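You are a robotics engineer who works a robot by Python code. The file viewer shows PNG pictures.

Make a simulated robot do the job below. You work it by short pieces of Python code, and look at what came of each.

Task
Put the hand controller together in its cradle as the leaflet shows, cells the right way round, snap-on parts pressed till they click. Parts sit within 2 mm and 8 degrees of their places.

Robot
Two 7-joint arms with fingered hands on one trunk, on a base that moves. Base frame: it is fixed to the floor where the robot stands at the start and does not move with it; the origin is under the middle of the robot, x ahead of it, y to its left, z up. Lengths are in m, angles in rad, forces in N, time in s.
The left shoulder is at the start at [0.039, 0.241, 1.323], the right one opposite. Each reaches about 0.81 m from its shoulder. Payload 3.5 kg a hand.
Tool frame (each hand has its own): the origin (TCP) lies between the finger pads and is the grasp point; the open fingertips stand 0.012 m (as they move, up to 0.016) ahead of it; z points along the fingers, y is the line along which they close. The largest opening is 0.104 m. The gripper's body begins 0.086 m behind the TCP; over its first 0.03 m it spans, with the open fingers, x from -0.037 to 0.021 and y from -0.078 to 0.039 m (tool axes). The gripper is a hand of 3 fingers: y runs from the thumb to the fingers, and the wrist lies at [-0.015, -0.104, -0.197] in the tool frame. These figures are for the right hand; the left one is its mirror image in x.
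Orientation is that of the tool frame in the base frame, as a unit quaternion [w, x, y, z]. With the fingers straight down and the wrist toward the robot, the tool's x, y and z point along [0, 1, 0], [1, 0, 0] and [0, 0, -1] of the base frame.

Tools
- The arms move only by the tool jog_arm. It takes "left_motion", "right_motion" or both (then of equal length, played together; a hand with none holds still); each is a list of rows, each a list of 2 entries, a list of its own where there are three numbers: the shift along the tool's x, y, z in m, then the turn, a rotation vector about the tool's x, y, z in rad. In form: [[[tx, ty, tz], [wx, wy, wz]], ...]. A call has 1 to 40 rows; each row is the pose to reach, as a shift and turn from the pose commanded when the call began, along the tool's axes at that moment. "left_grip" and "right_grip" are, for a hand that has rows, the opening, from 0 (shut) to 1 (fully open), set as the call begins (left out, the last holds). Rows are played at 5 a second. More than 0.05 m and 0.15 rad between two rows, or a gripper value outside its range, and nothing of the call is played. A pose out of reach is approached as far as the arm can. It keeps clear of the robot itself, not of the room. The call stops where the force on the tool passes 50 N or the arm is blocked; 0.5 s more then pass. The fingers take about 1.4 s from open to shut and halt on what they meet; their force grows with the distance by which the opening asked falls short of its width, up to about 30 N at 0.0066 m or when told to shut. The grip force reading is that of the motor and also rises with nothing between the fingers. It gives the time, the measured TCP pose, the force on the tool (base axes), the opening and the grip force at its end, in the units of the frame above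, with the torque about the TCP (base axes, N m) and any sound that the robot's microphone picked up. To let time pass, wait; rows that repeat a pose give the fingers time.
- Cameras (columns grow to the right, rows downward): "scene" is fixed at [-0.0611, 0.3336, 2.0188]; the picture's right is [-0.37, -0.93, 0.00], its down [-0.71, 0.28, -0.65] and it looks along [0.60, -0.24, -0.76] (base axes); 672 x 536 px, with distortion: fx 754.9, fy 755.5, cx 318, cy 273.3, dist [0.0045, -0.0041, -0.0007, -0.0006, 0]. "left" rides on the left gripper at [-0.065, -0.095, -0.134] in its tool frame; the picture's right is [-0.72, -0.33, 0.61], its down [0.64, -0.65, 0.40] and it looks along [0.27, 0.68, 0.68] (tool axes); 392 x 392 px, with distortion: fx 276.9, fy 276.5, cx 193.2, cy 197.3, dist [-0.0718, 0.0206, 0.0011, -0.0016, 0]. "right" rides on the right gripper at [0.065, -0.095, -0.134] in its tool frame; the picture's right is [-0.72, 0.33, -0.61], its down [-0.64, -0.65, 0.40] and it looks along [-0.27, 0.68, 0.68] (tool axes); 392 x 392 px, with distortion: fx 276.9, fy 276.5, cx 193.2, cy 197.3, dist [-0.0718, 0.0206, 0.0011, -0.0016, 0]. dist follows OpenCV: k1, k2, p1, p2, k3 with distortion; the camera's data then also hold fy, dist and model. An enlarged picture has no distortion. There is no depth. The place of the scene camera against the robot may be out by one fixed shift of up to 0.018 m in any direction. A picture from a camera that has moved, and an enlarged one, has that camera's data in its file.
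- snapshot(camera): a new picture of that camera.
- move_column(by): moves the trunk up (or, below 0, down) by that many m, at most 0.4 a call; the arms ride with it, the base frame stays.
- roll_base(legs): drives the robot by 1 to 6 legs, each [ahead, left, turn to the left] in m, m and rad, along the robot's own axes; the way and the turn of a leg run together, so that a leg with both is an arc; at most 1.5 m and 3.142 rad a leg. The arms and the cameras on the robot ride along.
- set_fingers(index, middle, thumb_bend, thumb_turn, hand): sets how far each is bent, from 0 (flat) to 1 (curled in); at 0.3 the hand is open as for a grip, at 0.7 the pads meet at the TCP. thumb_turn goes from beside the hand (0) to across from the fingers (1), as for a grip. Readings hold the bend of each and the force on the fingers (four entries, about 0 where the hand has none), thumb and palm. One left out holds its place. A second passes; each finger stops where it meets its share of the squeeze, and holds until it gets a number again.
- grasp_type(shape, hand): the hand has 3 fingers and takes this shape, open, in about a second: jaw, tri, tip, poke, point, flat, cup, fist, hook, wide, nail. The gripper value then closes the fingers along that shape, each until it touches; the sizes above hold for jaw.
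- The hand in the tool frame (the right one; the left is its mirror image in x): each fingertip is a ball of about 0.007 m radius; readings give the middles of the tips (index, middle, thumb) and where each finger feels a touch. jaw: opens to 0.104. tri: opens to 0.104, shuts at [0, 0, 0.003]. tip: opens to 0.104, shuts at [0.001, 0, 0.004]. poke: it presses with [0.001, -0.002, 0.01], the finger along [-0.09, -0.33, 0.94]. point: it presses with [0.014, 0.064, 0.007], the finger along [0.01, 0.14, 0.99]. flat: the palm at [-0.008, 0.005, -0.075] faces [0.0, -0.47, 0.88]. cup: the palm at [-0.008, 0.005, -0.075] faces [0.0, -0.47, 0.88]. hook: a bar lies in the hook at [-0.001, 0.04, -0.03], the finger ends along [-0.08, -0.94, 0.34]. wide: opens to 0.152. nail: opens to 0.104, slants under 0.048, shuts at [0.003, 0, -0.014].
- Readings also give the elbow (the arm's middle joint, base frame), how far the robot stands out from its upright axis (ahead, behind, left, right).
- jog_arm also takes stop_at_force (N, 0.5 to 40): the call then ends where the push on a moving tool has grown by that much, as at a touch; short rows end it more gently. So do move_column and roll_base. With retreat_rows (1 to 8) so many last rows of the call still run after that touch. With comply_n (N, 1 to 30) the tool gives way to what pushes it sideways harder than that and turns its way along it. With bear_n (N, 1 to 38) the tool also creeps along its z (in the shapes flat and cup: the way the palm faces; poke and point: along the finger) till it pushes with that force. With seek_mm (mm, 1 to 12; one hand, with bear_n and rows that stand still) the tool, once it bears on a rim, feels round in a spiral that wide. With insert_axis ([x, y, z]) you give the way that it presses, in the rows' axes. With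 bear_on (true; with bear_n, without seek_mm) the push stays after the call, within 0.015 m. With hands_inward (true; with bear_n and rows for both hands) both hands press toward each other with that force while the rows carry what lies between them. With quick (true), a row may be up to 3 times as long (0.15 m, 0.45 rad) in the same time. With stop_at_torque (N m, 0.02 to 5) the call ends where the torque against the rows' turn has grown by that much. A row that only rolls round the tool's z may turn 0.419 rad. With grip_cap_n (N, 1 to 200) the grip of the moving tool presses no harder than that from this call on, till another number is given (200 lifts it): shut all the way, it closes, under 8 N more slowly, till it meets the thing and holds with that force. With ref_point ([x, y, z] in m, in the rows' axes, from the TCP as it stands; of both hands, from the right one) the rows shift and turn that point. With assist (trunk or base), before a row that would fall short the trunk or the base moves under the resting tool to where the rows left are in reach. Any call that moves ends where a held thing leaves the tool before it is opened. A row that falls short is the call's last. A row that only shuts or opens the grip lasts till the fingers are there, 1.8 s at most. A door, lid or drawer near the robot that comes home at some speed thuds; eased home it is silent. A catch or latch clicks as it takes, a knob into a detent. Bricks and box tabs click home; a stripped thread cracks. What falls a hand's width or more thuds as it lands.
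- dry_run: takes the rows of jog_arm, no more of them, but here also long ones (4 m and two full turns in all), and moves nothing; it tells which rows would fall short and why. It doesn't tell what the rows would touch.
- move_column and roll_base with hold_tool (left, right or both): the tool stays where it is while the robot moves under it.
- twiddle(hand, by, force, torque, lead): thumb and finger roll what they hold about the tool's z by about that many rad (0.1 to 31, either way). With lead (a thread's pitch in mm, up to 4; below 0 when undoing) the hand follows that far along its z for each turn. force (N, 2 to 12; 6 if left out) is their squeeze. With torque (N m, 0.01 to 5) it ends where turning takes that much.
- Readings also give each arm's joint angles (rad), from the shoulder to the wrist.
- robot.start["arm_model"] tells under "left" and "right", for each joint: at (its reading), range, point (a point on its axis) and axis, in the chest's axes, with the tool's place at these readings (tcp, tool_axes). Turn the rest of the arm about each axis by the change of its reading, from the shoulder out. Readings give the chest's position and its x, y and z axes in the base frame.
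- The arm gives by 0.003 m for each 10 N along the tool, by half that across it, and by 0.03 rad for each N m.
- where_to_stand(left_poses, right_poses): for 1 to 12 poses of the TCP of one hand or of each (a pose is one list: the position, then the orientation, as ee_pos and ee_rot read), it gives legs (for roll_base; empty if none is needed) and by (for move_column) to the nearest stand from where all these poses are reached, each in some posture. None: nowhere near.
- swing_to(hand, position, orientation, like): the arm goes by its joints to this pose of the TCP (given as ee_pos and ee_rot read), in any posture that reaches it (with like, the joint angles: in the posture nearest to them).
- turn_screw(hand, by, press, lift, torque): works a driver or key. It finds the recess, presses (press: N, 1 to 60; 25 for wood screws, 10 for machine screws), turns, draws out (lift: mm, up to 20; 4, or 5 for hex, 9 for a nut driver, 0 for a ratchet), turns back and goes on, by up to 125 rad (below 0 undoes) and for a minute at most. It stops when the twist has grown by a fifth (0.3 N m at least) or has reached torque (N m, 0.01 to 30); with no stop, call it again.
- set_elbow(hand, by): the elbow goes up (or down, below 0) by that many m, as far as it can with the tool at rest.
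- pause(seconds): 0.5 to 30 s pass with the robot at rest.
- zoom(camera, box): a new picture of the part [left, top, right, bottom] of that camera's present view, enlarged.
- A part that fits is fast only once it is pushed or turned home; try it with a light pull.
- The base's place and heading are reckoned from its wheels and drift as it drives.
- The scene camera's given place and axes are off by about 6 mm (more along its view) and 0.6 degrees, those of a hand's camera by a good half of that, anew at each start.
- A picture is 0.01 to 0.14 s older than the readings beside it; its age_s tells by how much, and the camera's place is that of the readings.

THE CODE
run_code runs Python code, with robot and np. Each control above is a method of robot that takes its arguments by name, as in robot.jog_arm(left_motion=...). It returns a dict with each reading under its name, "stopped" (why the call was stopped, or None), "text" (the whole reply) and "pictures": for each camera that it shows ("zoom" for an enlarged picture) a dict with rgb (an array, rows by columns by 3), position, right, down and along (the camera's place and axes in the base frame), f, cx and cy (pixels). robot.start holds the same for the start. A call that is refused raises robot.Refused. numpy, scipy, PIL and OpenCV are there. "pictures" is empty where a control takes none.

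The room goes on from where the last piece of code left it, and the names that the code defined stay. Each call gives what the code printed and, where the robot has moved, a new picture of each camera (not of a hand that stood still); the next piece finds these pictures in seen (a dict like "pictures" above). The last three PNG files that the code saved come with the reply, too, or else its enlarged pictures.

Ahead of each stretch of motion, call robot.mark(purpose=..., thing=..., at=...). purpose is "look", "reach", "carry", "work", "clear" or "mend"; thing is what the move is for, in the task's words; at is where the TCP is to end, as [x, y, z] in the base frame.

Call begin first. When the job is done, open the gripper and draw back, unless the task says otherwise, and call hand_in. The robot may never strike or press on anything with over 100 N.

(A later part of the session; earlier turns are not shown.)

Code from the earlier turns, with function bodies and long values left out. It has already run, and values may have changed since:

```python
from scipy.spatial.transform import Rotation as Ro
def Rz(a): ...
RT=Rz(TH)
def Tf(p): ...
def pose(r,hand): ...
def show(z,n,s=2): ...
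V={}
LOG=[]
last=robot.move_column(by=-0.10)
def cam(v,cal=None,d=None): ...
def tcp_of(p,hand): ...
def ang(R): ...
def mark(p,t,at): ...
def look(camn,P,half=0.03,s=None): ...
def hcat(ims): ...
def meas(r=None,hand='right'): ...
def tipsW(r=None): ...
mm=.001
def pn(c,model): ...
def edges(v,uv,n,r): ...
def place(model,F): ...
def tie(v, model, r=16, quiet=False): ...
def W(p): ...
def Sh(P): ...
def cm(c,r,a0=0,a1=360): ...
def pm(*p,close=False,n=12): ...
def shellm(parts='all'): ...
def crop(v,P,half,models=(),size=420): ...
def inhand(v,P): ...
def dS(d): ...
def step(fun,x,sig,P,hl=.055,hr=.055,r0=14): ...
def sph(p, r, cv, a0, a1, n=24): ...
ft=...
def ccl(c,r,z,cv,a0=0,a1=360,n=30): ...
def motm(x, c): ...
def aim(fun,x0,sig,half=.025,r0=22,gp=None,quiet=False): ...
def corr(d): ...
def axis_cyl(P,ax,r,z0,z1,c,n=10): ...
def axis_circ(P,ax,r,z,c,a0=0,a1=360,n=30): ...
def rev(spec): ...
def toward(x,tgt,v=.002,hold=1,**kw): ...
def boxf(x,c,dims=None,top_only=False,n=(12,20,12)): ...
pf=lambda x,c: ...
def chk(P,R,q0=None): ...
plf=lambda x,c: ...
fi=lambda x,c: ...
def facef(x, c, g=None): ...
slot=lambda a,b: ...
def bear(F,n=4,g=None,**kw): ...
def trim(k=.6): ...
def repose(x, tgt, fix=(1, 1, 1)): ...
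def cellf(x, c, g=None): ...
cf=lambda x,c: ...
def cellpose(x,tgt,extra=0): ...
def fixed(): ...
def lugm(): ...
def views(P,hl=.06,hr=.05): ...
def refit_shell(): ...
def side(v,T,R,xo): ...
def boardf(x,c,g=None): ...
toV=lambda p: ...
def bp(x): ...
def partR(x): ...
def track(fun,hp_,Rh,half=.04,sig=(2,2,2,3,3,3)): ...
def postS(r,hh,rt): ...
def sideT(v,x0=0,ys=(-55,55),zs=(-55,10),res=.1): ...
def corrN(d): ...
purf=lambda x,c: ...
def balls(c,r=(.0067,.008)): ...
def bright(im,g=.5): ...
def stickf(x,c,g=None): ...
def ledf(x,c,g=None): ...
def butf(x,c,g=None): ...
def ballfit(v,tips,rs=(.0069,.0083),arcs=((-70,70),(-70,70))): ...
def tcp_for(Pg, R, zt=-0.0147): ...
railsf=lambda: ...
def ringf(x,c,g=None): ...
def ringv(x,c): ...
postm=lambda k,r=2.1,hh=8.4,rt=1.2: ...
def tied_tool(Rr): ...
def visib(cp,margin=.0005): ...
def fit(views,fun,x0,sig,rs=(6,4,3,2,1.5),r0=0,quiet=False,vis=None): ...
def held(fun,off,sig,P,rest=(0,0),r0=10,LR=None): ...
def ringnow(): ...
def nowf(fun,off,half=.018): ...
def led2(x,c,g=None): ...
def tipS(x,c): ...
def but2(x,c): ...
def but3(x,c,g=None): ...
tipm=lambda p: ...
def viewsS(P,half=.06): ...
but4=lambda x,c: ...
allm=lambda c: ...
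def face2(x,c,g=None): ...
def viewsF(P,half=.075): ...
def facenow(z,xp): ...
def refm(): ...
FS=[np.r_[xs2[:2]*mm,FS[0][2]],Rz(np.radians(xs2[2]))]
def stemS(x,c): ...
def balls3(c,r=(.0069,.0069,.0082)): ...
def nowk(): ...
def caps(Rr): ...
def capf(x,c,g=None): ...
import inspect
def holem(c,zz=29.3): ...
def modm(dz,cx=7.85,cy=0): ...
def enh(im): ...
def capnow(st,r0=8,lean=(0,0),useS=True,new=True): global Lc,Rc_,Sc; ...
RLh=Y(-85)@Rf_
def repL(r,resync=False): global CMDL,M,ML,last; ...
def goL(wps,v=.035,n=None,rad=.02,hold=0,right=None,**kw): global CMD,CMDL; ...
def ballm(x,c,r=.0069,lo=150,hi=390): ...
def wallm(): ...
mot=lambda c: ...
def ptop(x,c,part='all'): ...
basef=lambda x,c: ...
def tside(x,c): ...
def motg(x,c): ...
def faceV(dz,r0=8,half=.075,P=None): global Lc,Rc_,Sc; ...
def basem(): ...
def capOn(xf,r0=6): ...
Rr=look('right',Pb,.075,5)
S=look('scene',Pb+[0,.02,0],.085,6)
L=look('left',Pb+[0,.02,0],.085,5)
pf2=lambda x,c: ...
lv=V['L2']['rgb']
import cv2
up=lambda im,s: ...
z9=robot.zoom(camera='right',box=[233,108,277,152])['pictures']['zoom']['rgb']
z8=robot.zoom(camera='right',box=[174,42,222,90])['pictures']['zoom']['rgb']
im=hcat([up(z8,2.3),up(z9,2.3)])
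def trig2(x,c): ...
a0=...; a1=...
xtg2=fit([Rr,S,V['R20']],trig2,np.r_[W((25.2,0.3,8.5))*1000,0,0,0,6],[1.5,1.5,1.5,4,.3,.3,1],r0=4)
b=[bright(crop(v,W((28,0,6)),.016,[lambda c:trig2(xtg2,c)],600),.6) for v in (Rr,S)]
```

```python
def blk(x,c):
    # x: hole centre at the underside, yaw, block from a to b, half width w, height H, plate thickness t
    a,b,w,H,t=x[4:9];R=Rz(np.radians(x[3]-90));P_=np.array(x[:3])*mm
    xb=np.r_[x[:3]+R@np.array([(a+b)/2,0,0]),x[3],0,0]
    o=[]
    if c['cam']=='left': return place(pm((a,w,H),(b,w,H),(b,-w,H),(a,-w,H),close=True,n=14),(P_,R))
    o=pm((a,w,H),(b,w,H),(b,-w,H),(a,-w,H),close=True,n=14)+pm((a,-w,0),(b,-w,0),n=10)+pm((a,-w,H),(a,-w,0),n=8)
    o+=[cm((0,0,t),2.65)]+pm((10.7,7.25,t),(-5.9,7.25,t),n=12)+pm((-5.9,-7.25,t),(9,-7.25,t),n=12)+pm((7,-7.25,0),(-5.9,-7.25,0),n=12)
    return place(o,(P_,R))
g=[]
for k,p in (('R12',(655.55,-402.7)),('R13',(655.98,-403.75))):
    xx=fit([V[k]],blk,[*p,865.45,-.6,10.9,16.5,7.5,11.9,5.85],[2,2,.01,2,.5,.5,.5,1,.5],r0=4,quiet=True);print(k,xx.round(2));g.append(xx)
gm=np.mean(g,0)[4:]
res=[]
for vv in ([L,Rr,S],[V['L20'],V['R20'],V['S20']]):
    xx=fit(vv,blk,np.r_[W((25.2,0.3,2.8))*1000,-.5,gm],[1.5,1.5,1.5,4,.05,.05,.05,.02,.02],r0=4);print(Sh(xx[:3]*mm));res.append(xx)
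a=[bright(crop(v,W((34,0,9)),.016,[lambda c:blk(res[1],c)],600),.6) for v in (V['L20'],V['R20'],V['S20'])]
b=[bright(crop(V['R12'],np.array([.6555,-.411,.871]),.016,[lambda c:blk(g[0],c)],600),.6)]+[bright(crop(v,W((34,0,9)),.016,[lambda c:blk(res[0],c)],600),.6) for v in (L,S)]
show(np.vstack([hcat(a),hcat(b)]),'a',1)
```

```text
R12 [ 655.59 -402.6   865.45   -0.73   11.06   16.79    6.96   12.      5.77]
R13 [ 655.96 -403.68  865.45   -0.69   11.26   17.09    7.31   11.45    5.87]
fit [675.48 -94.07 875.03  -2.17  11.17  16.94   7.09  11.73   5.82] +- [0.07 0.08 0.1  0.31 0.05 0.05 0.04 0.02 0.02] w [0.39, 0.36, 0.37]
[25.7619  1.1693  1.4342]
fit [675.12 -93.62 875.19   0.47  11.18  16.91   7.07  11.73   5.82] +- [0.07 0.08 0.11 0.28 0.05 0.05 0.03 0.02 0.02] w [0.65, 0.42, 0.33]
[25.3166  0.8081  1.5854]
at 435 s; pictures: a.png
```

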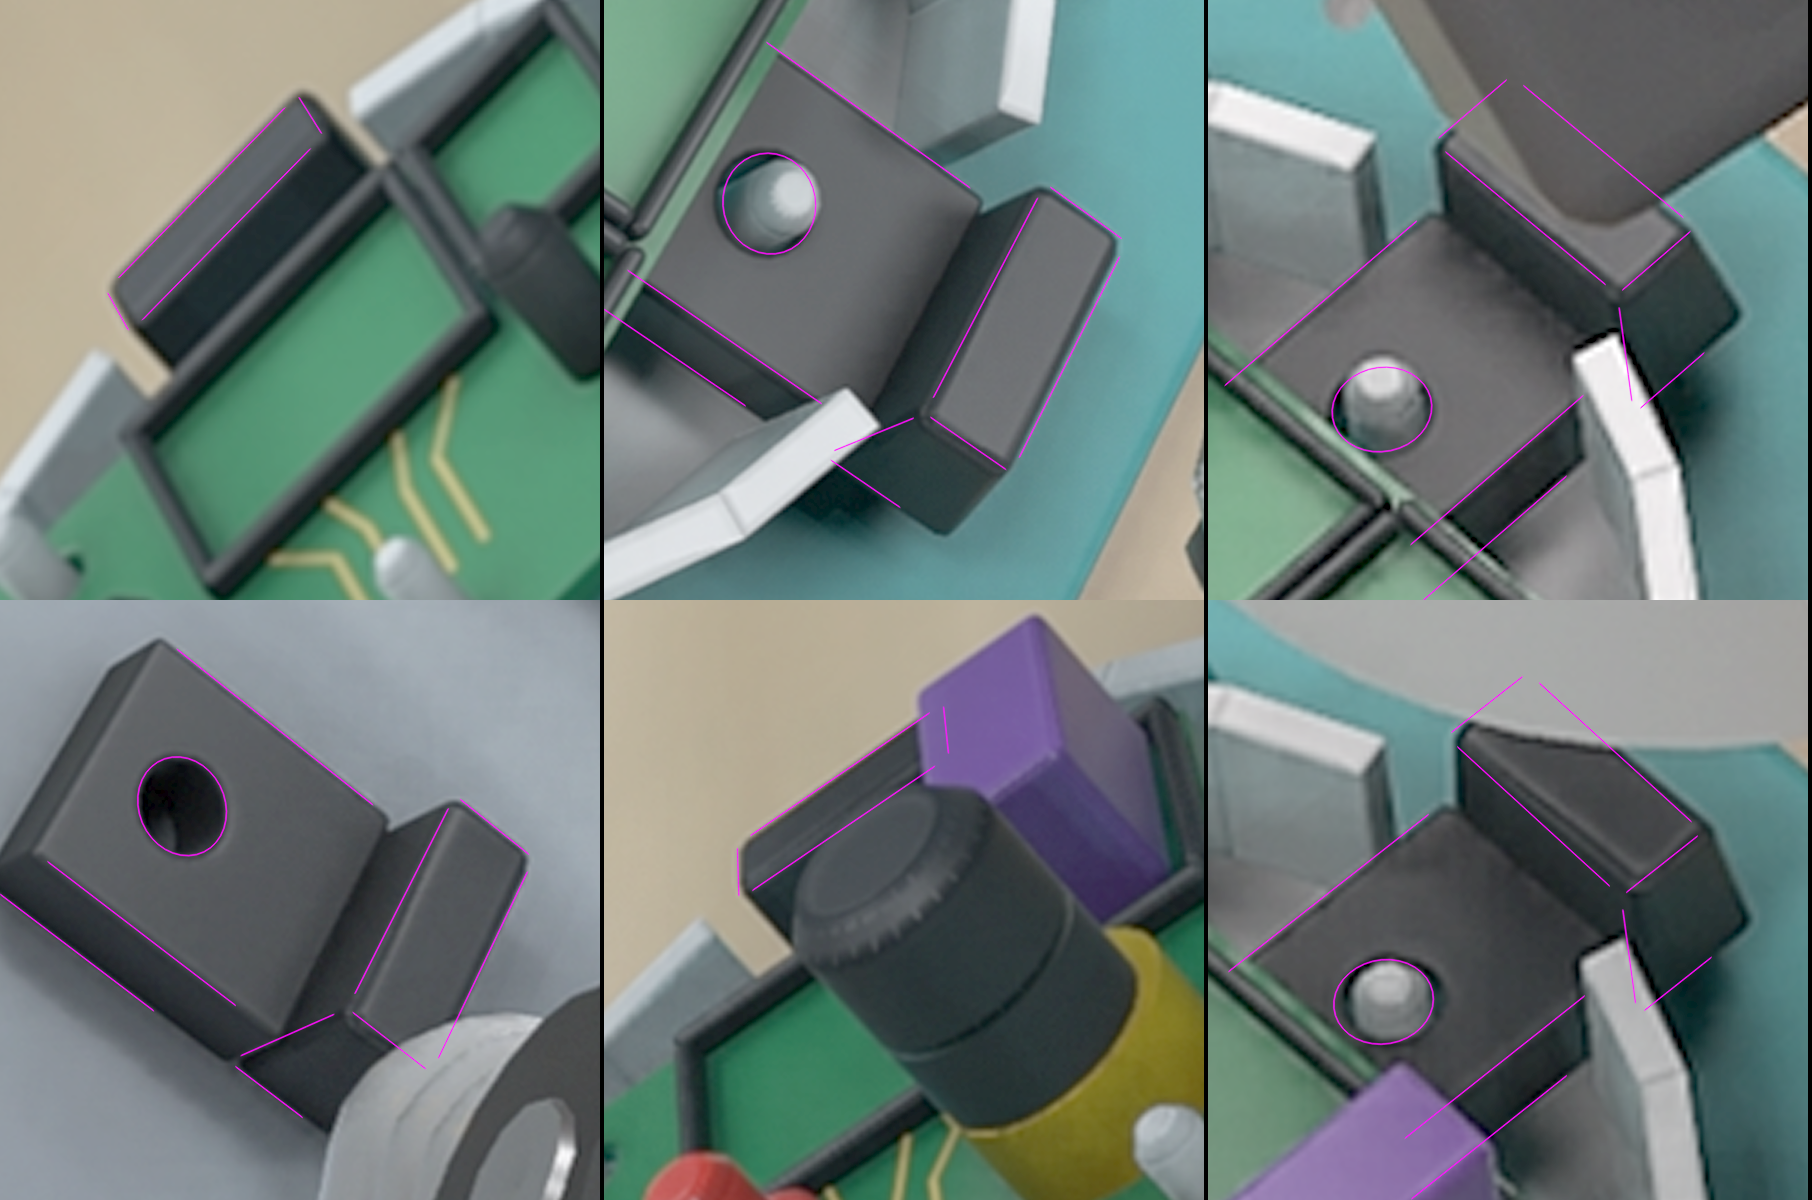

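```python
def sad(x,c):
    o=[]
    for a,b in ((x[0],x[1]),(x[2],x[3])):
        for y0,y1 in ((-12,-2.5),(8,17.5)):
            o+=pm((a,y0,x[4]),(a,y1,x[4]),n=12)+pm((b,y0,x[4]),(b,y1,x[4]),n=12)
    return place(o,FS)
vv=[V[k] for k in ('L11','R11','S11')]
show(hcat([crop(v,W((-80,0,6)),.04,[lambda c:sad([-102,-97.5,-72.5,-68,5.3],c)],620) for v in vv]),'a',1)
```

```text
at 435 s; pictures: a.png
```

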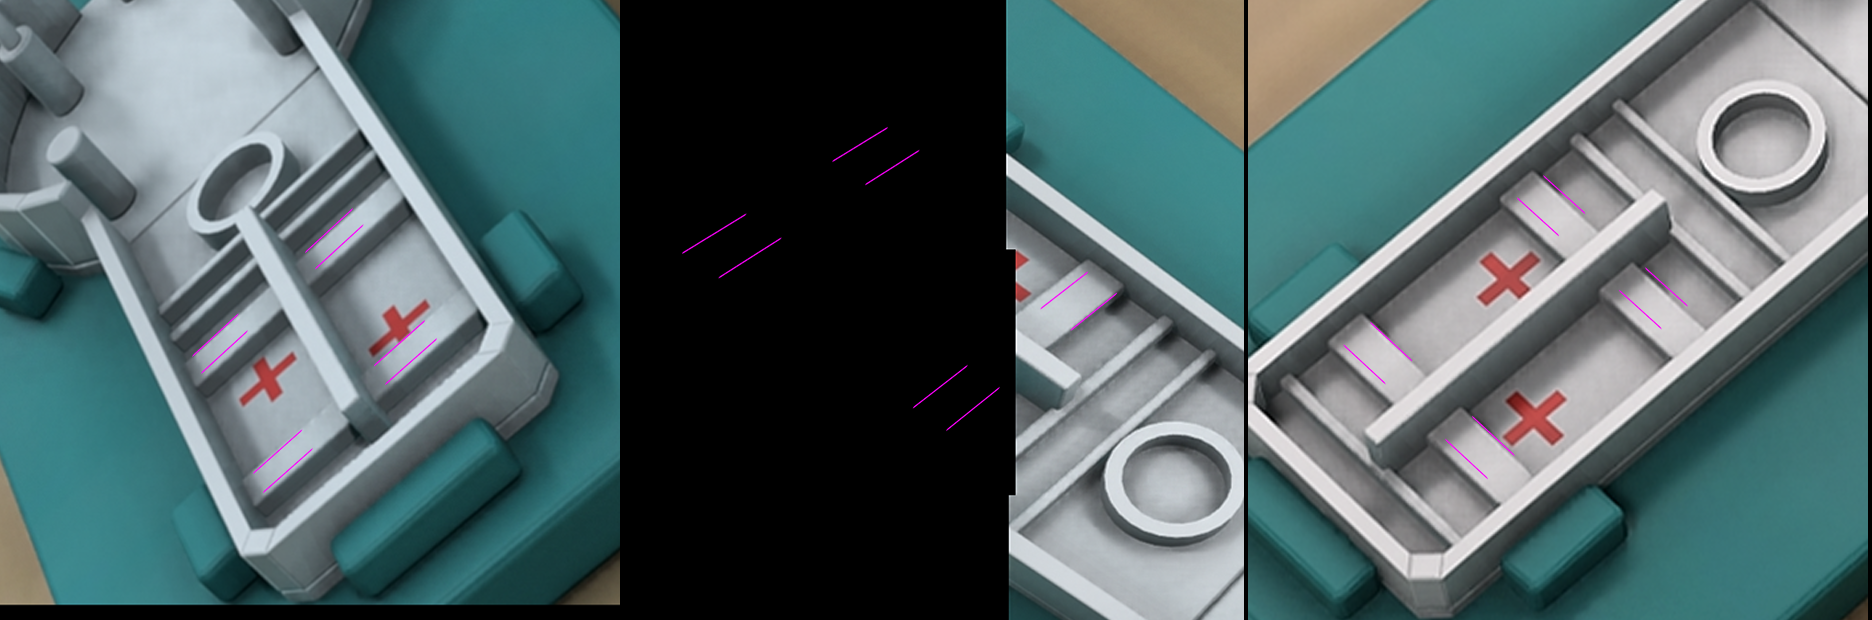

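```python
xs_=fit(vv,sad,[-103.2,-97.8,-73.8,-68.6,5.3],[1.5,1.5,1.5,1.5,1.5],r0=0,rs=(5,4,3,2,1.5))
show(hcat([crop(v,W((-86,0,6)),.026,[lambda c:sad(xs_,c)],620) for v in (vv[0],vv[2])]+[crop(vv[1],W((-68,5,6)),.014,[lambda c:sad(xs_,c)],620)]),'a',1)
```

```text
fit [-103.19  -97.54  -74.16  -68.27    5.27] +- [0.08 0.09 0.08 0.09 0.06] w [0.73, 0.06, 0.64]
at 435 s; pictures: a.png
```

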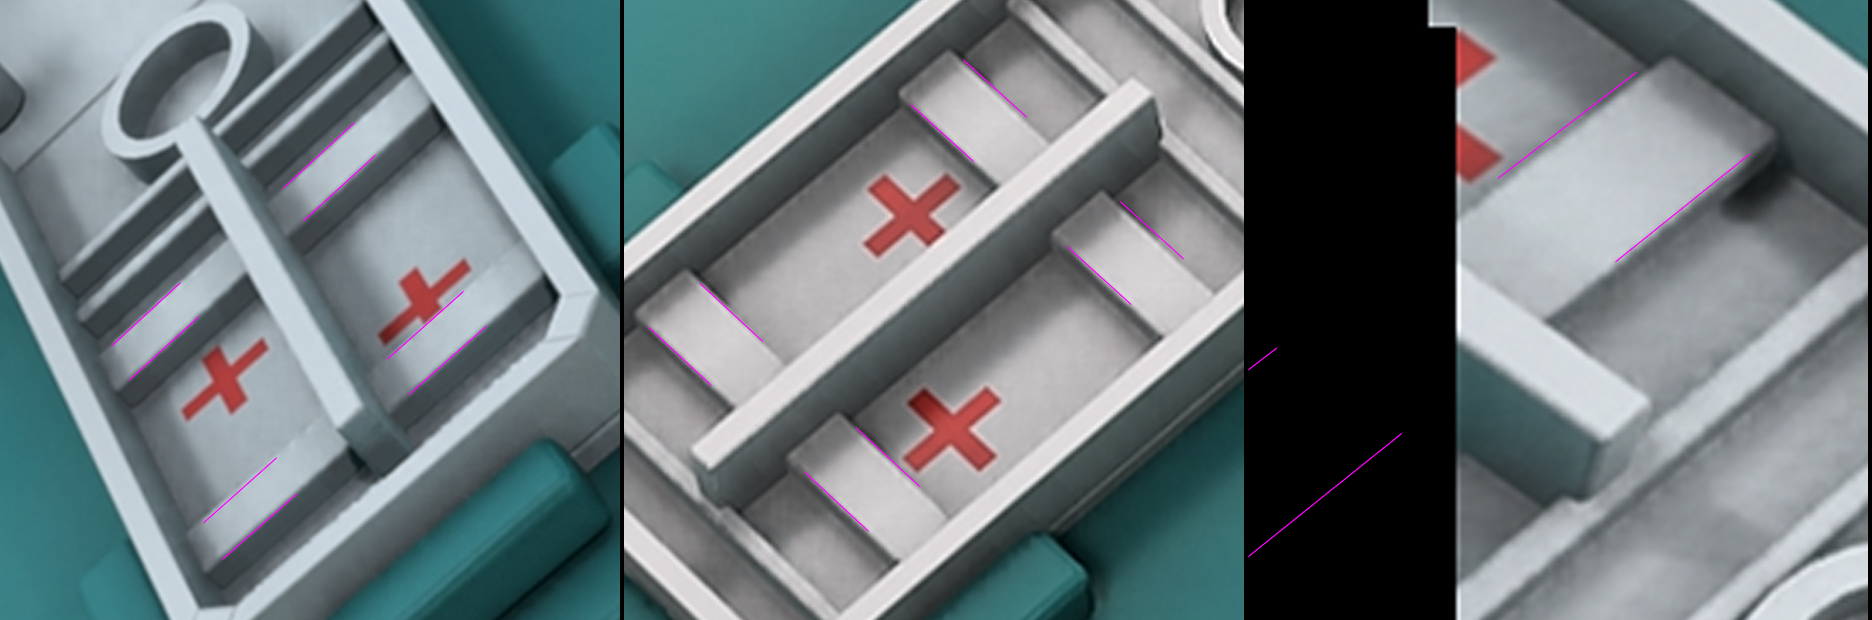

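```python
PLm,RLm,_=meas(last,'left');CMDL=[PLm+[-.002,.002,-.0055],RLh]
mark('work','motor',W((-44.25,0,29.5)))
goL([(CMDL[0]+[0,0,.011],RLh),(CMDL[0]+dS((13.0,0,14)),RLh)],v=.004,rad=.003,hold=1)
def ballnow(st,r0=12):
    global Lc,Rc_,Sc
    Pb=W(st)
    Rr=look('right',Pb+[0,0,-.01],.06,5);T,R=tcp_of(Rr,'right');Rr['d']=np.r_[M[0]-T,0,0,0];tie(Rr,shellm('walls'),14)
    S=look('scene',Pb+[0,0,-.01],.07,6);S['d']=np.zeros(6);tie(S,shellm('walls'),5)
    L=look('left',Pb+[0,0,-.01],.07,5);T,R=tcp_of(L,'left');L['d']=np.r_[ML[0]-T,0,0,0]+np.array([-1.5,1,.5,0,1,-3])*mm;tie(L,shellm('walls'),16)
    Lc,Rc_,Sc=L,Rr,S
    b0=(ML[0]+ML[1]@np.array([-.0019,.0016,.0033]))*1000+[-2.2,1.5,.8];print('pred',Sh(b0*mm).round(1))
    xb_=fit([L,Rr,S],ballm,b0,[2,2,2],r0=r0);print('ball',Sh(xb_*mm).round(2))
    show(hcat([crop(v,Pb+[0,0,-.005],.02,[lambda c:fixed()+mot(c),lambda c:ballm(xb_,c)],600) for v in (L,Rr,S)]),'a',1)
    return xb_
xb_=ballnow((-44,0,30))
p1=fit([Lc,Rc_,Sc],lambda x,c:ptop(x,c,'near'),np.r_[W((-57.1,0,19.6))*1000,0,0,0],[1,1,1,1,1,1],r0=4);print('plate1',Sh(p1[:3]*mm))
mtop=lambda x,c:[axis_circ(np.array(x[:3])*mm,np.array([0,0,1.]),4.55,0,c,-110,110,24),axis_circ(np.array(x[:3])*mm,np.array([0,0,1.]),5.8,-4.4,c,-90,90,24)]
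xmt=fit([Lc,Rc_,Sc],mtop,W((-44.25,.15,19.45))*1000,[1,1,1],r0=3);print('motor top',Sh(xmt*mm))
```

```text
t 436.7 L meas [677.6, -23.1, 901.3] [-85.0, -19.3, -5.4] cmd [676.3, -21.3, 906.6] F [-0.2, 0.4, 0.5] [0.1, 0.1, 0.1, 0.0, 0.0, 0.1] | R [674.9, -122.0, 943.7] [0.6, -0.3, -0.6]
   tips [[-1.9, 0.1, 3.5], [8.7, -3.6, -46.6], [-6.1, -3.7, -40.7]] touch []
tie right [ 4. -4.] q 0.47 d [ 0.1  0.1 -0.1 -0.5  0.1  1. ] rms 0.45
tie scene [0. 0.] q 0.74 d [-0.2 -0.2 -0.1 -0.1  0.1  0.2] rms 0.44
tie left [-3. -6.] q 0.57 d [-3.6  0.8 -1.   0.9  1.6 -2.2] rms 0.52
pred [-44.   -0.5  26.1]
fit [673.9  -22.83 899.38] +- [0.06 0.06 0.09] w [0.48, 0.38, 0.57]
ball [-45.48  -0.04  25.78]
fit [673.91 -11.33 892.86   1.04  -0.05  -0.47] +- [0.06 0.09 0.13 0.52 0.71 0.81] w [0.65, 0.71, 0.75]
plate1 [-56.9848   0.0243  19.2556]
fit [674.32 -24.04 893.17] +- [0.12 0.1  0.12] w [0.21, 0.13, 0.14]
motor top [-44.2709   0.3698  19.5712]
at 437 s; pictures: scene, left, a.png
```

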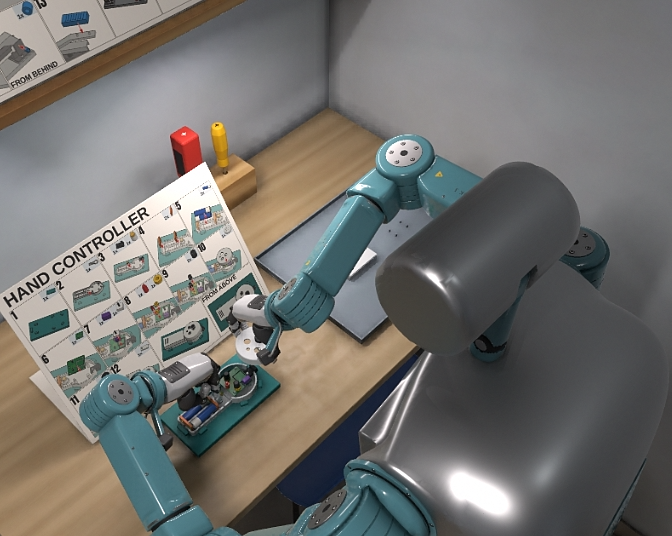

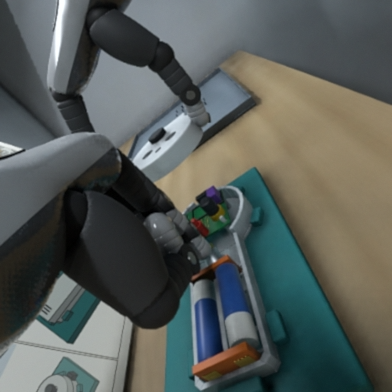

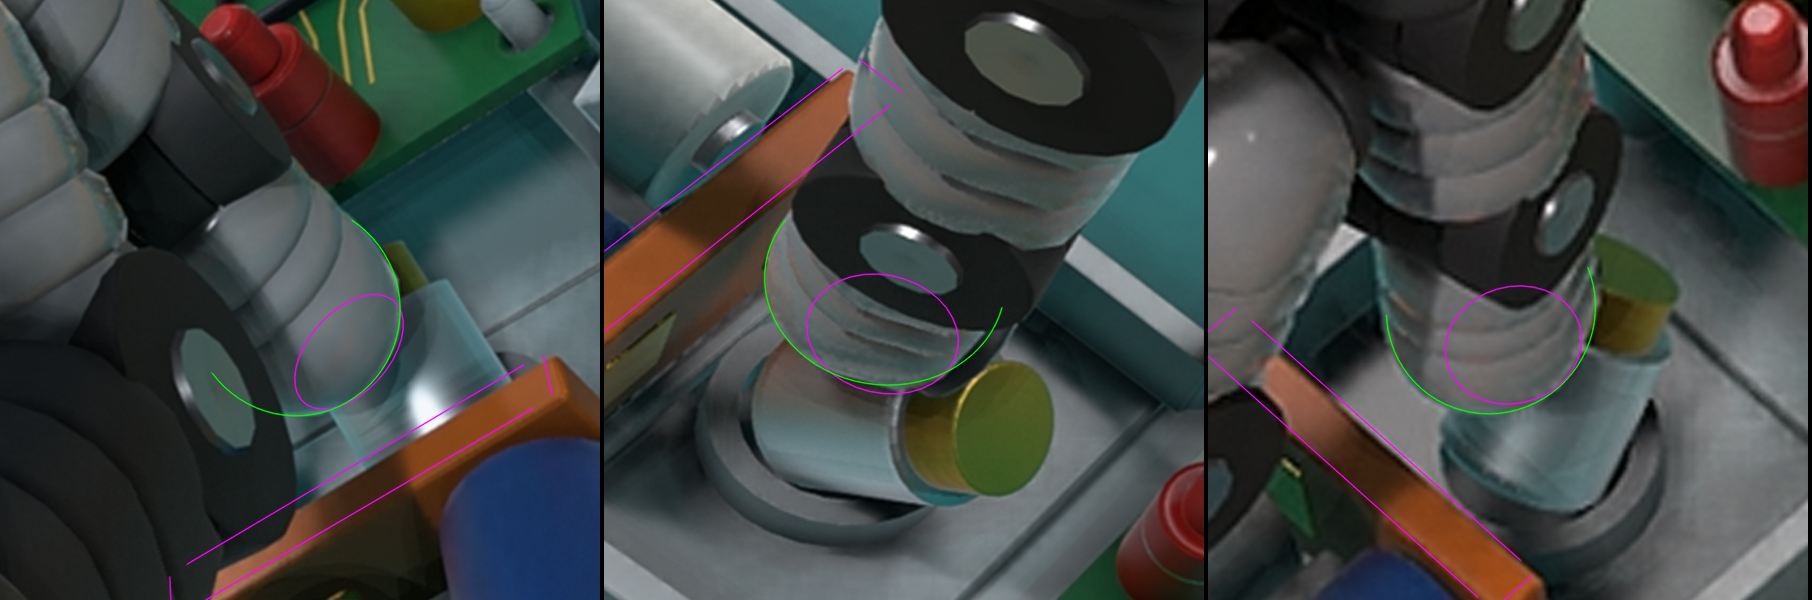

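```python
def mott(x,c):
    # x: centre of the motor's bottom face, lean (deg) and its direction in the shell frame
    th,ph=np.radians(x[3:5]);ax=FS[1]@np.array([np.sin(th)*np.cos(ph),np.sin(th)*np.sin(ph),np.cos(th)]);P_=np.array(x[:3])*mm
    return [axis_circ(P_,ax,4.55,16.0,c,-180,180,40),axis_circ(P_,ax,5.8,11.7,c,-85,85,20),axis_circ(P_,ax,5.8,.2,c,-80,80,20)]+axis_cyl(P_,ax,5.85,1,11,c)+axis_cyl(P_,ax,4.6,12.5,15.5,c)
best=[]
for th in (28,34,40,46):
    t=np.radians(th);x0_=6.4-3.9*np.tan(t)
    st=np.r_[W((-44.2+x0_-5.8*np.cos(t),-.5,2.3+5.8*np.sin(t)))*1000,th,-8]
    xx=fit([Rc_,Sc],mott,st,[1.5,1.5,1,6,15],r0=10);best.append(xx);print(Sh(xx[:3]*mm))
xmo=best[2]
show(hcat([crop(v,W((-42,0,14)),.02,[lambda c:mott(xmo,c)],600) for v in (Lc,Rc_,Sc)]),'a',1)
```

```text
fit [673.47 -23.82 880.02  30.36 -12.53] +- [0.18 0.1  0.3  0.53 1.07] w [0.22, 0.16]
[-44.4947  -0.4759   6.4245]
fit [674.84 -22.53 876.99  34.19  -9.49] +- [0.16 0.1  0.32 0.47 0.79] w [0.25, 0.13]
[-45.7782   0.8969   3.3897]
fit [675.61 -21.91 875.42  40.01 -10.64] +- [0.16 0.11 0.29 0.65 0.87] w [0.21, 0.26]
[-46.3887   1.6743   1.8165]
fit [674.43 -22.21 879.76  46.87  -1.67] +- [0.15 0.1  0.26 0.63 0.79] w [0.26, 0.21]
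[-46.0975   0.4877   6.1638]
at 437 s; pictures: a.png
```

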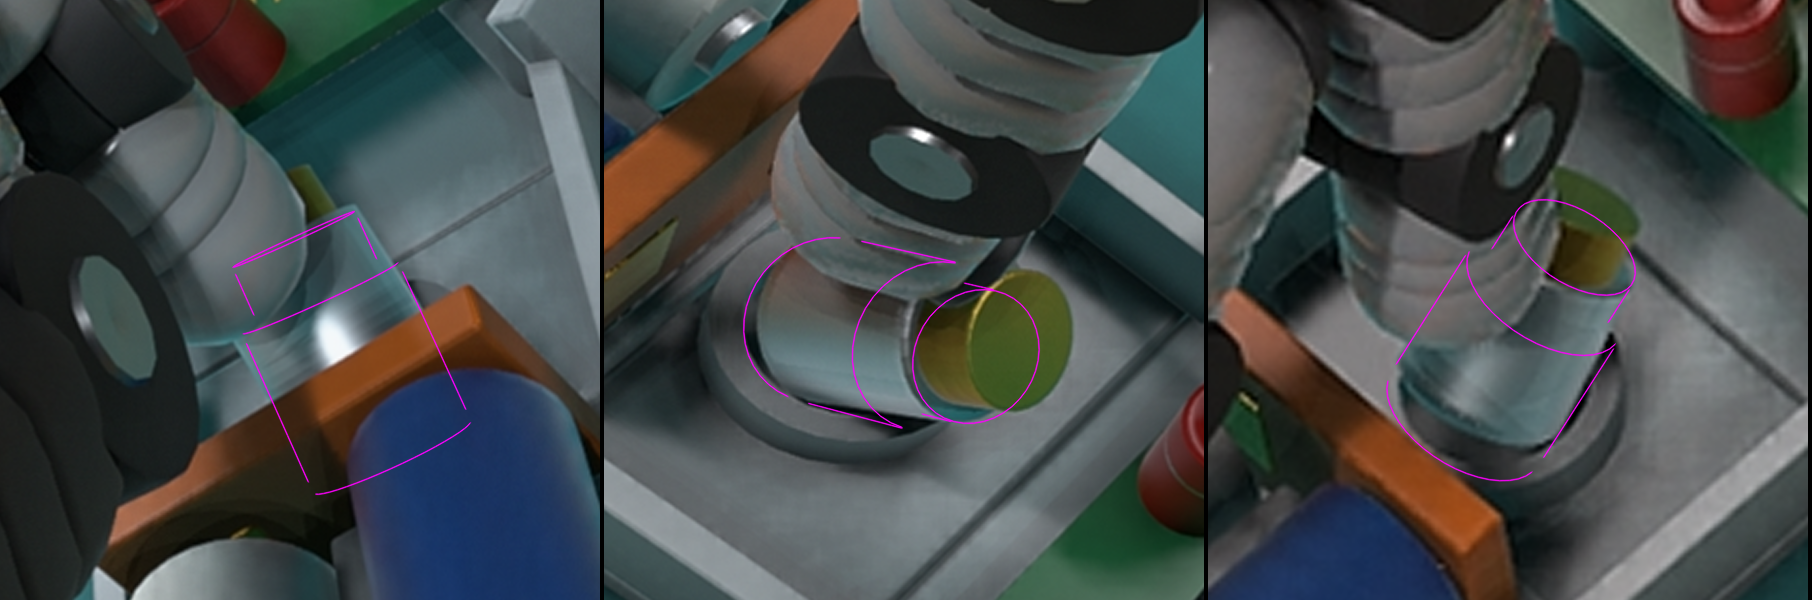

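```python
import itertools
def score(vs,fun,x):
    s=0
    for v in vs:
        c=cam(v);uv,n=pn(c,fun(x,c));e,w=edges(v,uv,n,1.5);s+=(w/(1+(((e-uv)*n).sum(1)/.7)**2)).mean()
    return s
out=[]
for th,ph,cx,z in itertools.product((32,38,44),(-10,0),(-46,-44.5),(5.5,7.5)):
    xx=fit([Lc,Rc_,Sc],mott,np.r_[W((cx,0,z))*1000,th,ph],[1.5,1.5,1.5,6,15],r0=0,rs=(8,6,4,3,2,1.5),quiet=True);out.append((score([Lc,Rc_,Sc],mott,xx),xx))
out.sort(key=lambda a:-a[0])
for s_,xx in out[:5]: print(round(s_,3),Sh(xx[:3]*mm).round(2),xx[3:].round(1))
xmo=out[0][1]
show(hcat([crop(v,W((-42,0,14)),.02,[lambda c:mott(xmo,c)],600) for v in (Lc,Rc_,Sc)]),'a',1)
```

```text
0.906 [-45.78  -0.1    6.67] [44.2  2.6]
0.894 [-45.64  -0.04   5.71] [43.3  4. ]
0.862 [-45.58  -0.42   6.13] [44.5  5.7]
0.854 [-45.67  -0.06   6.69] [43.6  1.5]
0.834 [-45.38  -0.3    5.85] [42.  5.]
at 437 s; pictures: a.png
```

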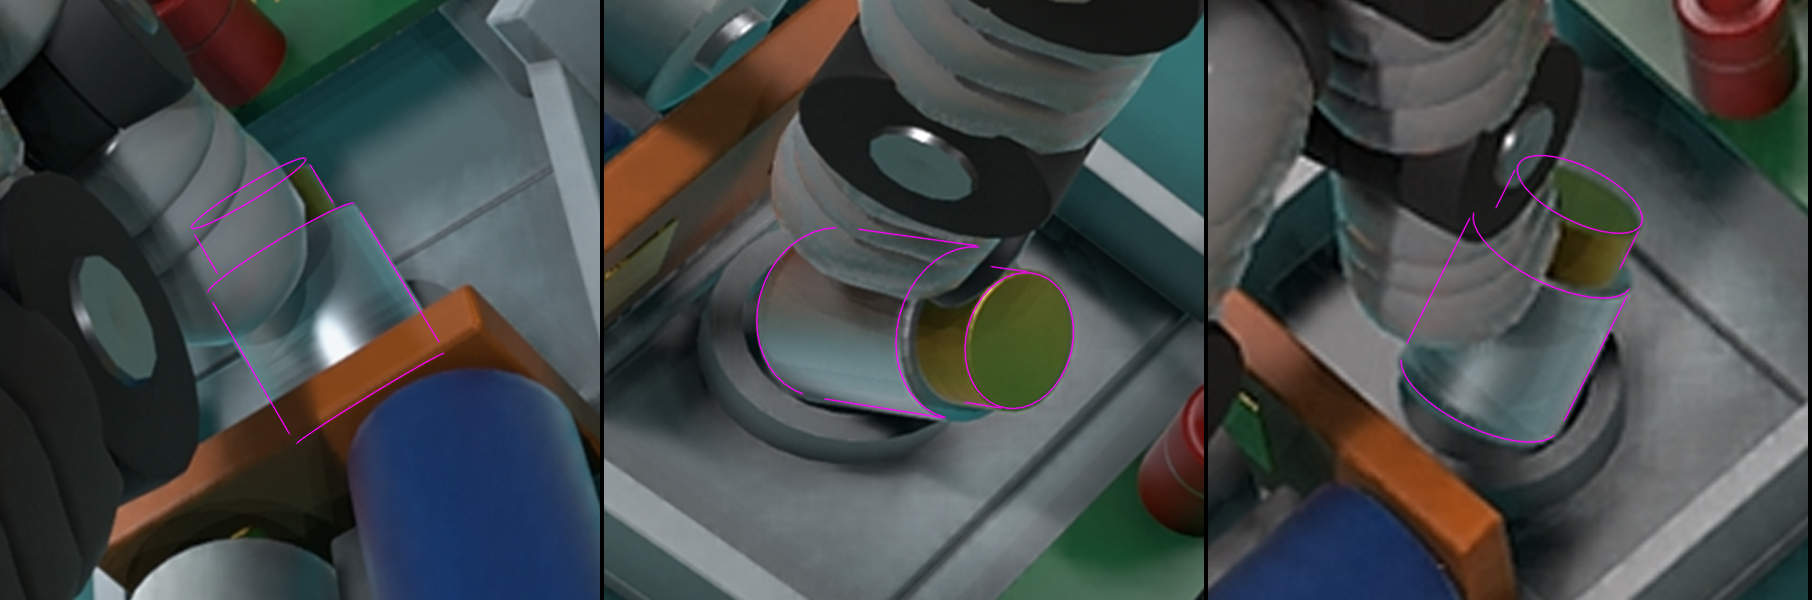

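```python
CMDL=[ML[0].copy(),RLh]
mark('mend','motor',W((-44.25,0,29.5)))
goL([(CMDL[0]+dS((-1.0,0,7.5)),RLh)],n=4,hold=1)
xb_=ballnow((-42,0,26))
def motfit(ths=(0,20,35,44,55),show_=True):
    out=[]
    for th in ths:
        t=np.radians(th);x0_=min(5.8,6.4-3.9*np.tan(t))
        for dz in (0,1):
            xx=fit([Lc,Rc_,Sc],mott,np.r_[W((-44.2+x0_-5.8*np.cos(t),0,2.4+dz+5.8*np.sin(t)))*1000,th,2],[1.5,1.5,1.5,6,15],r0=0,rs=(8,6,4,3,2,1.5),quiet=True);out.append((score([Lc,Rc_,Sc],mott,xx),xx))
    out.sort(key=lambda a:-a[0])
    for s_,xx in out[:3]: print(round(s_,3),Sh(xx[:3]*mm).round(2),xx[3:].round(1))
    xmo=out[0][1]
    show(hcat([crop(v,W((-42,0,18)),.022,[lambda c:mott(xmo,c),lambda c:ballm(xb_,c)],600) for v in (Lc,Rc_,Sc)]),'a',1)
    return xmo
xmo=motfit()
```

```text
t 437.8 L meas [677.0, -22.4, 909.5] [-85.0, -19.3, -5.4] cmd [677.6, -22.1, 908.8] F [-0.3, 0.3, -0.1] [0.0, 0.0, 0.1, 0.0, 0.0, 0.0] | R [674.9, -122.0, 943.6] [-0.3, 0.7, -0.8]
   tips [[-1.5, 1.5, 2.9], [8.7, -3.6, -46.6], [-6.1, -3.7, -40.7]] touch []
tie right [ 4. -4.] q 0.50 d [ 0.2 -0.  -0.2 -0.4  0.2  0.8] rms 0.44
tie scene [ 0. -1.] q 0.82 d [-0.3 -0.1 -0.1 -0.1  0.1  0.2] rms 0.42
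tie left [ 2. -8.] q 0.58 d [-0.6 -0.3 -0.9  0.8  0.8 -0.9] rms 0.49
pred [-44.7  -1.   34.3]
fit [674.3  -23.07 907.31] +- [0.07 0.06 0.09] w [0.56, 0.23, 0.49]
ball [-45.24   0.36  33.71]
1.325 [-45.81   0.04   6.2 ] [44.   2.7]
1.297 [-45.93  -0.02   6.24] [45.5  3.8]
1.296 [-45.8    0.02   6.23] [43.9  2.8]
at 438 s; pictures: scene, left, a.png
```

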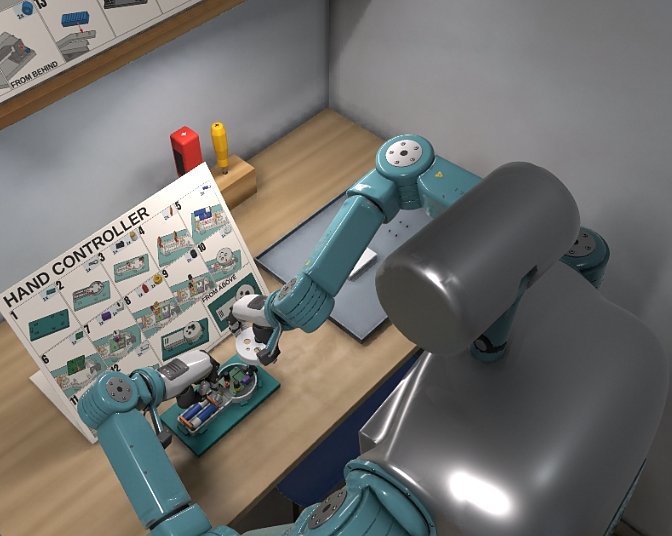

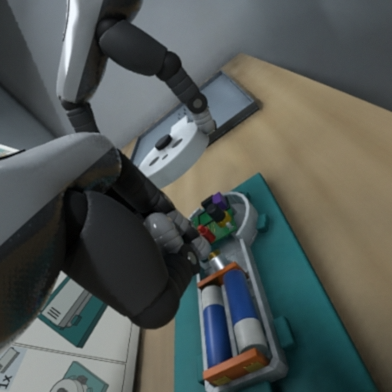

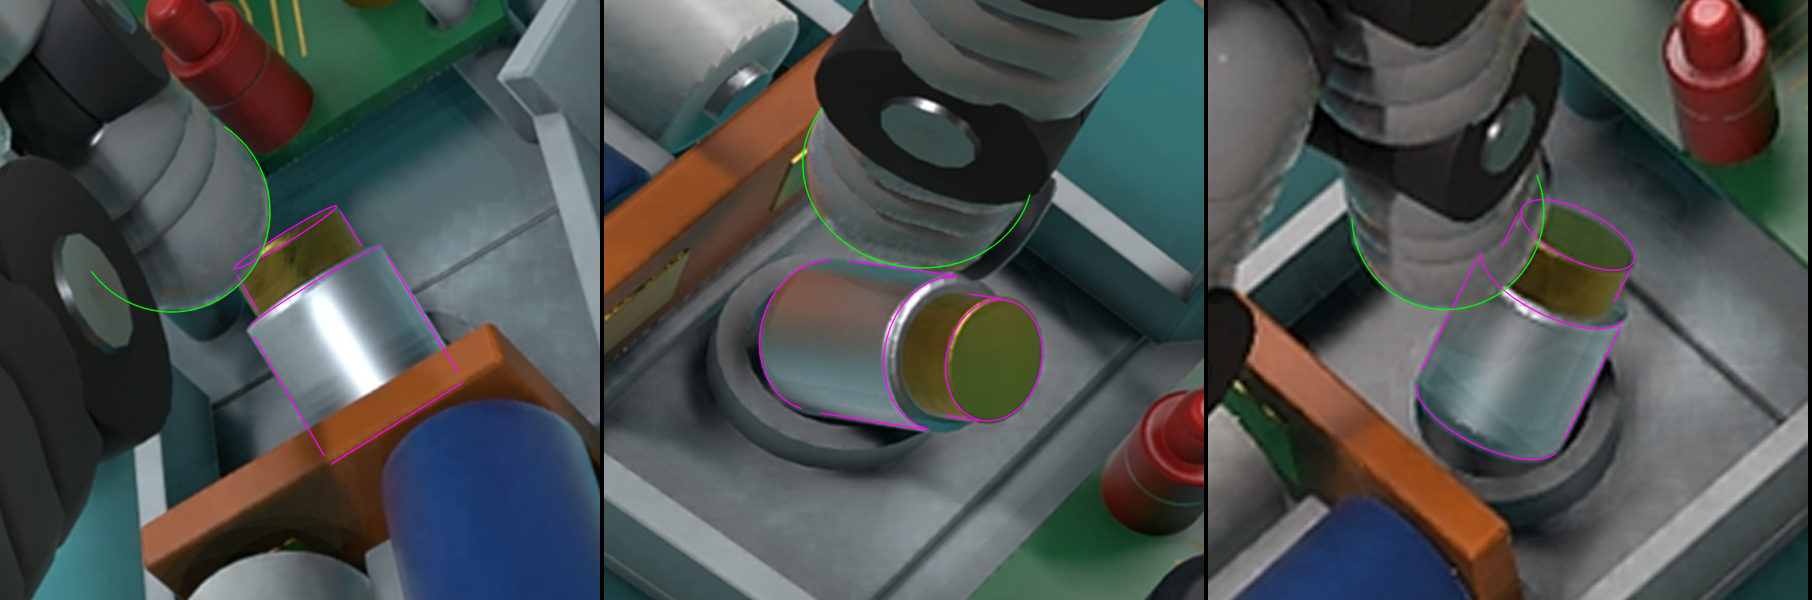

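```python
for i in range(31,44):
    r=LOG[i];P_,R_=pose(r,'right');P_=Tf(P_);R_=RT.T@R_
    print(i,r['t'],r['right_shape'],Sh(P_).round(1),np.round(ang(R_),1),r['right_opening'],r['right_grasp_force'],(np.array(r['right_fingertips'])*1000).round(1).tolist(),[None if t is None else (np.array(t)*1000).round(1).tolist() for t in r['right_touch']])
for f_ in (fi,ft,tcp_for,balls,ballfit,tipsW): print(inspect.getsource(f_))
for i in range(100,126):
    r=LOG[i];print(i,r['right_shape'],r['right_opening'],(np.array(r['right_fingertips'])*1000).round(1).tolist())
```

```text
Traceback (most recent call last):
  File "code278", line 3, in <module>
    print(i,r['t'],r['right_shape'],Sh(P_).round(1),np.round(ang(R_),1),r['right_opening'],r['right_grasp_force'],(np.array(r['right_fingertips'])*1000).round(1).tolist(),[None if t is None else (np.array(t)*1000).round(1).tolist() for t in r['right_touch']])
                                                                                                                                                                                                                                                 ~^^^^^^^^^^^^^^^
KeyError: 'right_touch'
at 438 s; pictures: none, as the robot has not moved
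```

```python
for i in list(range(31,44))+list(range(102,108))+list(range(113,122)):
    r=LOG[i];P_,R_=pose(r,'right');P_=Tf(P_);R_=RT.T@R_
    print(i,r['t'],r['right_shape'],Sh(P_).round(1),np.round(ang(R_),1),r['right_opening'],r['right_grasp_force'],(np.array(r['right_fingertips'])*1000).round(1).tolist(),[None if t is None else (np.array(t)*1000).round(1).tolist() for t in r.get('right_touch',[])])
```

```text
31 60.2 tip [39.5  0.9 19.3] [-0.2 -1.5  0.3] 0.0219 0.1 [[-0.3, 17.8, 4.7], [-8.6, -3.7, -57.0], [0.2, -19.7, 3.3]] []
32 61.5 tip [41.7  0.  37.5] [-0.2 -1.5  0.3] 0.0227 0.1 [[-0.4, 18.0, 4.6], [-8.3, -4.1, -49.6], [0.1, -19.0, 2.2]] []
33 63.5 tip [256.6 -20.5  22.9] [-0.2 -1.2 -0.2] 0.0227 0.0 [[-0.4, 18.0, 4.6], [-7.8, -3.3, -47.5], [0.1, -19.0, 2.2]] []
34 65.0 tip [256.7 -17.8   4.2] [-0.2 -1.2 -0.2] 0.0227 0.0 [[-0.4, 18.0, 4.6], [-7.8, -3.3, -47.5], [0.1, -19.0, 2.2]] []
35 66.9 tip [257.4 -18.4   5.2] [-0.2 -1.2 -0.2] 0.0056 4.7 [[2.1, 8.8, 4.6], [-7.6, -2.7, -54.7], [0.5, -13.0, 2.5]] [[-0.3, 5.6, 4.3], None, [-1.0, -6.9, 2.8]]
36 68.2 tip [258.9 -19.   23.7] [-0.2 -1.2 -0.2] 0.006 4.1 [[2.1, 8.8, 4.6], [-7.6, -2.7, -54.7], [0.5, -13.0, 2.5]] [[0.6, 5.2, 3.9], None, [-0.9, -7.0, 3.4]]
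37 71.1 tip [-44.8  -0.   27.1] [59.7 -1.3  0.1] 0.006 4.3 [[2.1, 8.8, 4.6], [-7.6, -2.7, -54.7], [0.5, -13.0, 2.5]] [[0.0, 5.2, 3.9], None, [-0.5, -6.5, 3.3]]
38 72.6 tip [-45.9   0.9  19.7] [59.7 -1.4 -0. ] 0.006 3.6 [[2.1, 8.8, 4.6], [-7.6, -2.7, -54.7], [0.5, -13.0, 2.5]] [[0.2, 4.8, 4.3], None, [-1.3, -6.8, 2.8]]
39 74.5 tip [-44.8   0.4  15.8] [59.7 -1.4  0.1] 0.006 3.9 [[2.1, 8.8, 4.6], [-7.6, -2.7, -54.7], [0.5, -13.0, 2.5]] [[0.7, 5.0, 4.1], None, [-1.0, -6.7, 3.0]]
40 75.9 tip [-43.9   0.9  16.2] [59.7 -1.5  0.1] 0.0076 3.4 [[2.1, 8.8, 4.6], [-7.6, -2.7, -54.7], [0.9, -12.4, 3.1]] [[-0.3, 6.9, 6.3], None, [-0.2, -7.6, 3.3]]
41 77.3 tip [-43.5   0.4  15.5] [59.8 -1.3  0.1] 0.0136 0.0 [[-0.4, 12.5, 3.8], [-7.6, -2.7, -54.7], [0.2, -15.0, 2.7]] [[4.3, 15.0, 6.9], None, None]
42 78.8 tip [-44.5   1.7  45.4] [59.8 -1.4  0.1] 0.0149 0.1 [[0.7, 15.2, 3.6], [-8.2, -2.2, -49.3], [0.2, -15.0, 2.7]] []
43 82.9 tip [523.9 121.6  26.7] [ 0.2 -1.2 -0.2] 0.0364 0.1 [[1.4, 25.8, 3.8], [-8.7, -3.6, -46.8], [0.1, -25.5, 3.3]] []
102 192.3 nail [507.6 -21.  -15.2] [-0.2 -0.1  0.2] 0.0182 0.1 [[2.7, 15.9, -14.0], [-9.1, -3.9, -46.8], [2.1, -16.5, -14.8]] []
103 193.1 nail [508.7 -21.1 -15.5] [-0.2 -0.3  0.2] 0.0183 0.0 [[2.7, 15.9, -14.0], [-9.1, -3.9, -46.8], [2.1, -16.5, -14.8]] [[5.6, 16.3, -7.6], None, [2.4, -16.3, -7.8]]
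104 194.4 nail [508.9 -21.  -15.4] [-0.2 -0.3  0.2] 0.0061 4.9 [[3.2, 8.0, -14.7], [-8.9, -4.1, -50.1], [1.9, -12.2, -15.8]] [[4.9, 7.3, -10.8], None, [2.9, -5.6, -15.4]]
105 196.0 nail [509.1 -21.6   6.5] [-0.2 -0.1  0.2] 0.0049 4.8 [[4.1, 7.3, -14.0], [-8.7, -3.1, -56.3], [3.3, -12.3, -15.6]] [[2.8, 1.9, -13.9], None, [2.5, -5.2, -15.5]]
106 199.6 nail [  8.6 -12.7  24.2] [ 0.2 -0.1  0.1] 0.0048 4.9 [[4.1, 7.3, -14.0], [-8.7, -3.1, -56.3], [3.3, -12.3, -15.6]] [[3.5, 2.0, -14.0], None, [3.3, -4.4, -14.5]]
107 201.2 nail [ 12.9 -12.4  10.2] [-1.8 -2.6  1.3] 0.0044 4.8 [[4.1, 7.3, -14.0], [-8.7, -3.1, -56.3], [3.2, -11.1, -15.4]] [[2.8, 1.6, -13.4], None, [1.9, -4.9, -13.2]]
113 211.9 nail [549.3  38.4   5.4] [-0.1 -4.5  0.3] 0.0161 0.0 [[3.2, 15.1, -12.5], [-9.4, -4.0, -46.2], [1.9, -16.5, -15.2]] []
114 212.9 nail [550.7  36.8  -6.7] [-0.1 -4.5  0.3] 0.0161 0.0 [[3.2, 15.1, -12.5], [-9.4, -4.0, -46.2], [1.9, -16.5, -15.2]] []
115 214.8 nail [549.4  36.7  -6.3] [-0.1 -4.5  0.3] 0.0001 5.1 [[4.0, 5.0, -13.7], [-8.2, -4.4, -55.0], [3.1, -9.9, -15.7]] [[1.8, -0.1, -10.7], None, [2.3, -4.8, -13.3]]
116 216.4 nail [549.2  37.1  18. ] [-0.1 -4.5  0.3] 0.0001 4.5 [[4.0, 5.0, -13.7], [-8.6, -2.8, -56.8], [2.1, -10.0, -16.0]] [[1.6, 0.1, -11.8], None, [1.2, -4.7, -12.7]]
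117 220.6 nail [ 9.6  3.9 34.7] [-1.7 -4.6 -0. ] 0.0001 5.0 [[3.1, 3.7, -13.8], [-8.6, -2.8, -56.8], [2.1, -10.1, -14.5]] [[0.7, -0.6, -10.2], None, [1.3, -4.1, -12.3]]
118 222.1 nail [10.5  2.4 22.3] [-1.3 -4.5  0.2] 0.0001 4.8 [[3.1, 3.7, -13.8], [-8.6, -2.8, -56.8], [2.1, -10.1, -14.5]] [[1.0, 0.0, -10.7], None, [1.9, -4.4, -11.9]]
119 222.8 nail [12.3  3.  22.4] [-1.3 -4.5  0.2] 0.0001 5.4 [[3.1, 3.7, -13.8], [-8.6, -2.8, -56.8], [2.1, -10.1, -14.5]] [[0.3, 0.4, -10.2], None, [1.2, -4.9, -12.4]]
120 223.4 nail [10.9  3.9 20. ] [-1.3 -4.5  0.2] 0.0001 5.4 [[3.1, 3.7, -13.8], [-8.6, -2.8, -56.8], [2.1, -10.1, -14.5]] [[0.5, 0.1, -11.2], None, [1.1, -4.9, -11.1]]
121 224.7 nail [12.2  4.4 17.6] [-1.3 -4.6  0.3] 0.0001 4.5 [[3.1, 3.7, -13.8], [-8.6, -2.8, -56.8], [3.0, -9.8, -14.6]] [[0.7, -0.8, -10.5], None, [1.8, -7.4, -11.5]]
at 438 s; pictures: none, as the robot has not moved
```

```python
b=Sh(xb_*mm)
d1=dS((-33.6-b[0],0.4-b[1],0))
goL([(CMDL[0]+d1*.9,RLh),(CMDL[0]+d1+[0,0,-.0045],RLh)],v=.005,rad=.002,hold=1)
xb_=ballnow((-36,0,27))
xmo=motfit((35,44))
```

```text
t 439.2 L meas [677.9, -34.2, 904.9] [-85.0, -19.3, -5.4] cmd [677.7, -33.7, 904.3] F [-0.0, 0.2, -0.1] [0.0, 0.0, 0.0, 0.1, 0.0, 0.0] | R [674.9, -121.9, 943.6] [0.4, 0.0, 0.1]
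   tips [[-1.5, 1.5, 2.9], [8.7, -3.6, -46.6], [-6.1, -3.7, -40.7]] touch []
tie right [ 4. -4.] q 0.49 d [ 0.2 -0.1 -0.2 -0.4  0.2  0.9] rms 0.48
tie scene [-1.  0.] q 0.78 d [-0.4 -0.1  0.1 -0.1  0.1  0.2] rms 0.42
tie left [-3. -5.] q 0.54 d [-2.4 -0.3 -1.  -0.4  1.4 -0.6] rms 0.46
pred [-32.9  -0.2  29.7]
fit [674.46 -34.98 902.96] +- [0.06 0.06 0.1 ] w [0.46, 0.5, 0.62]
ball [-33.33   0.46  29.36]
1.167 [-45.7   -0.05   6.27] [44.2  3.3]
1.129 [-45.63  -0.06   6.12] [43.2  3.4]
1.1 [-45.53  -0.04   5.91] [41.8  3.5]
at 439 s; pictures: scene, left, a.png
```

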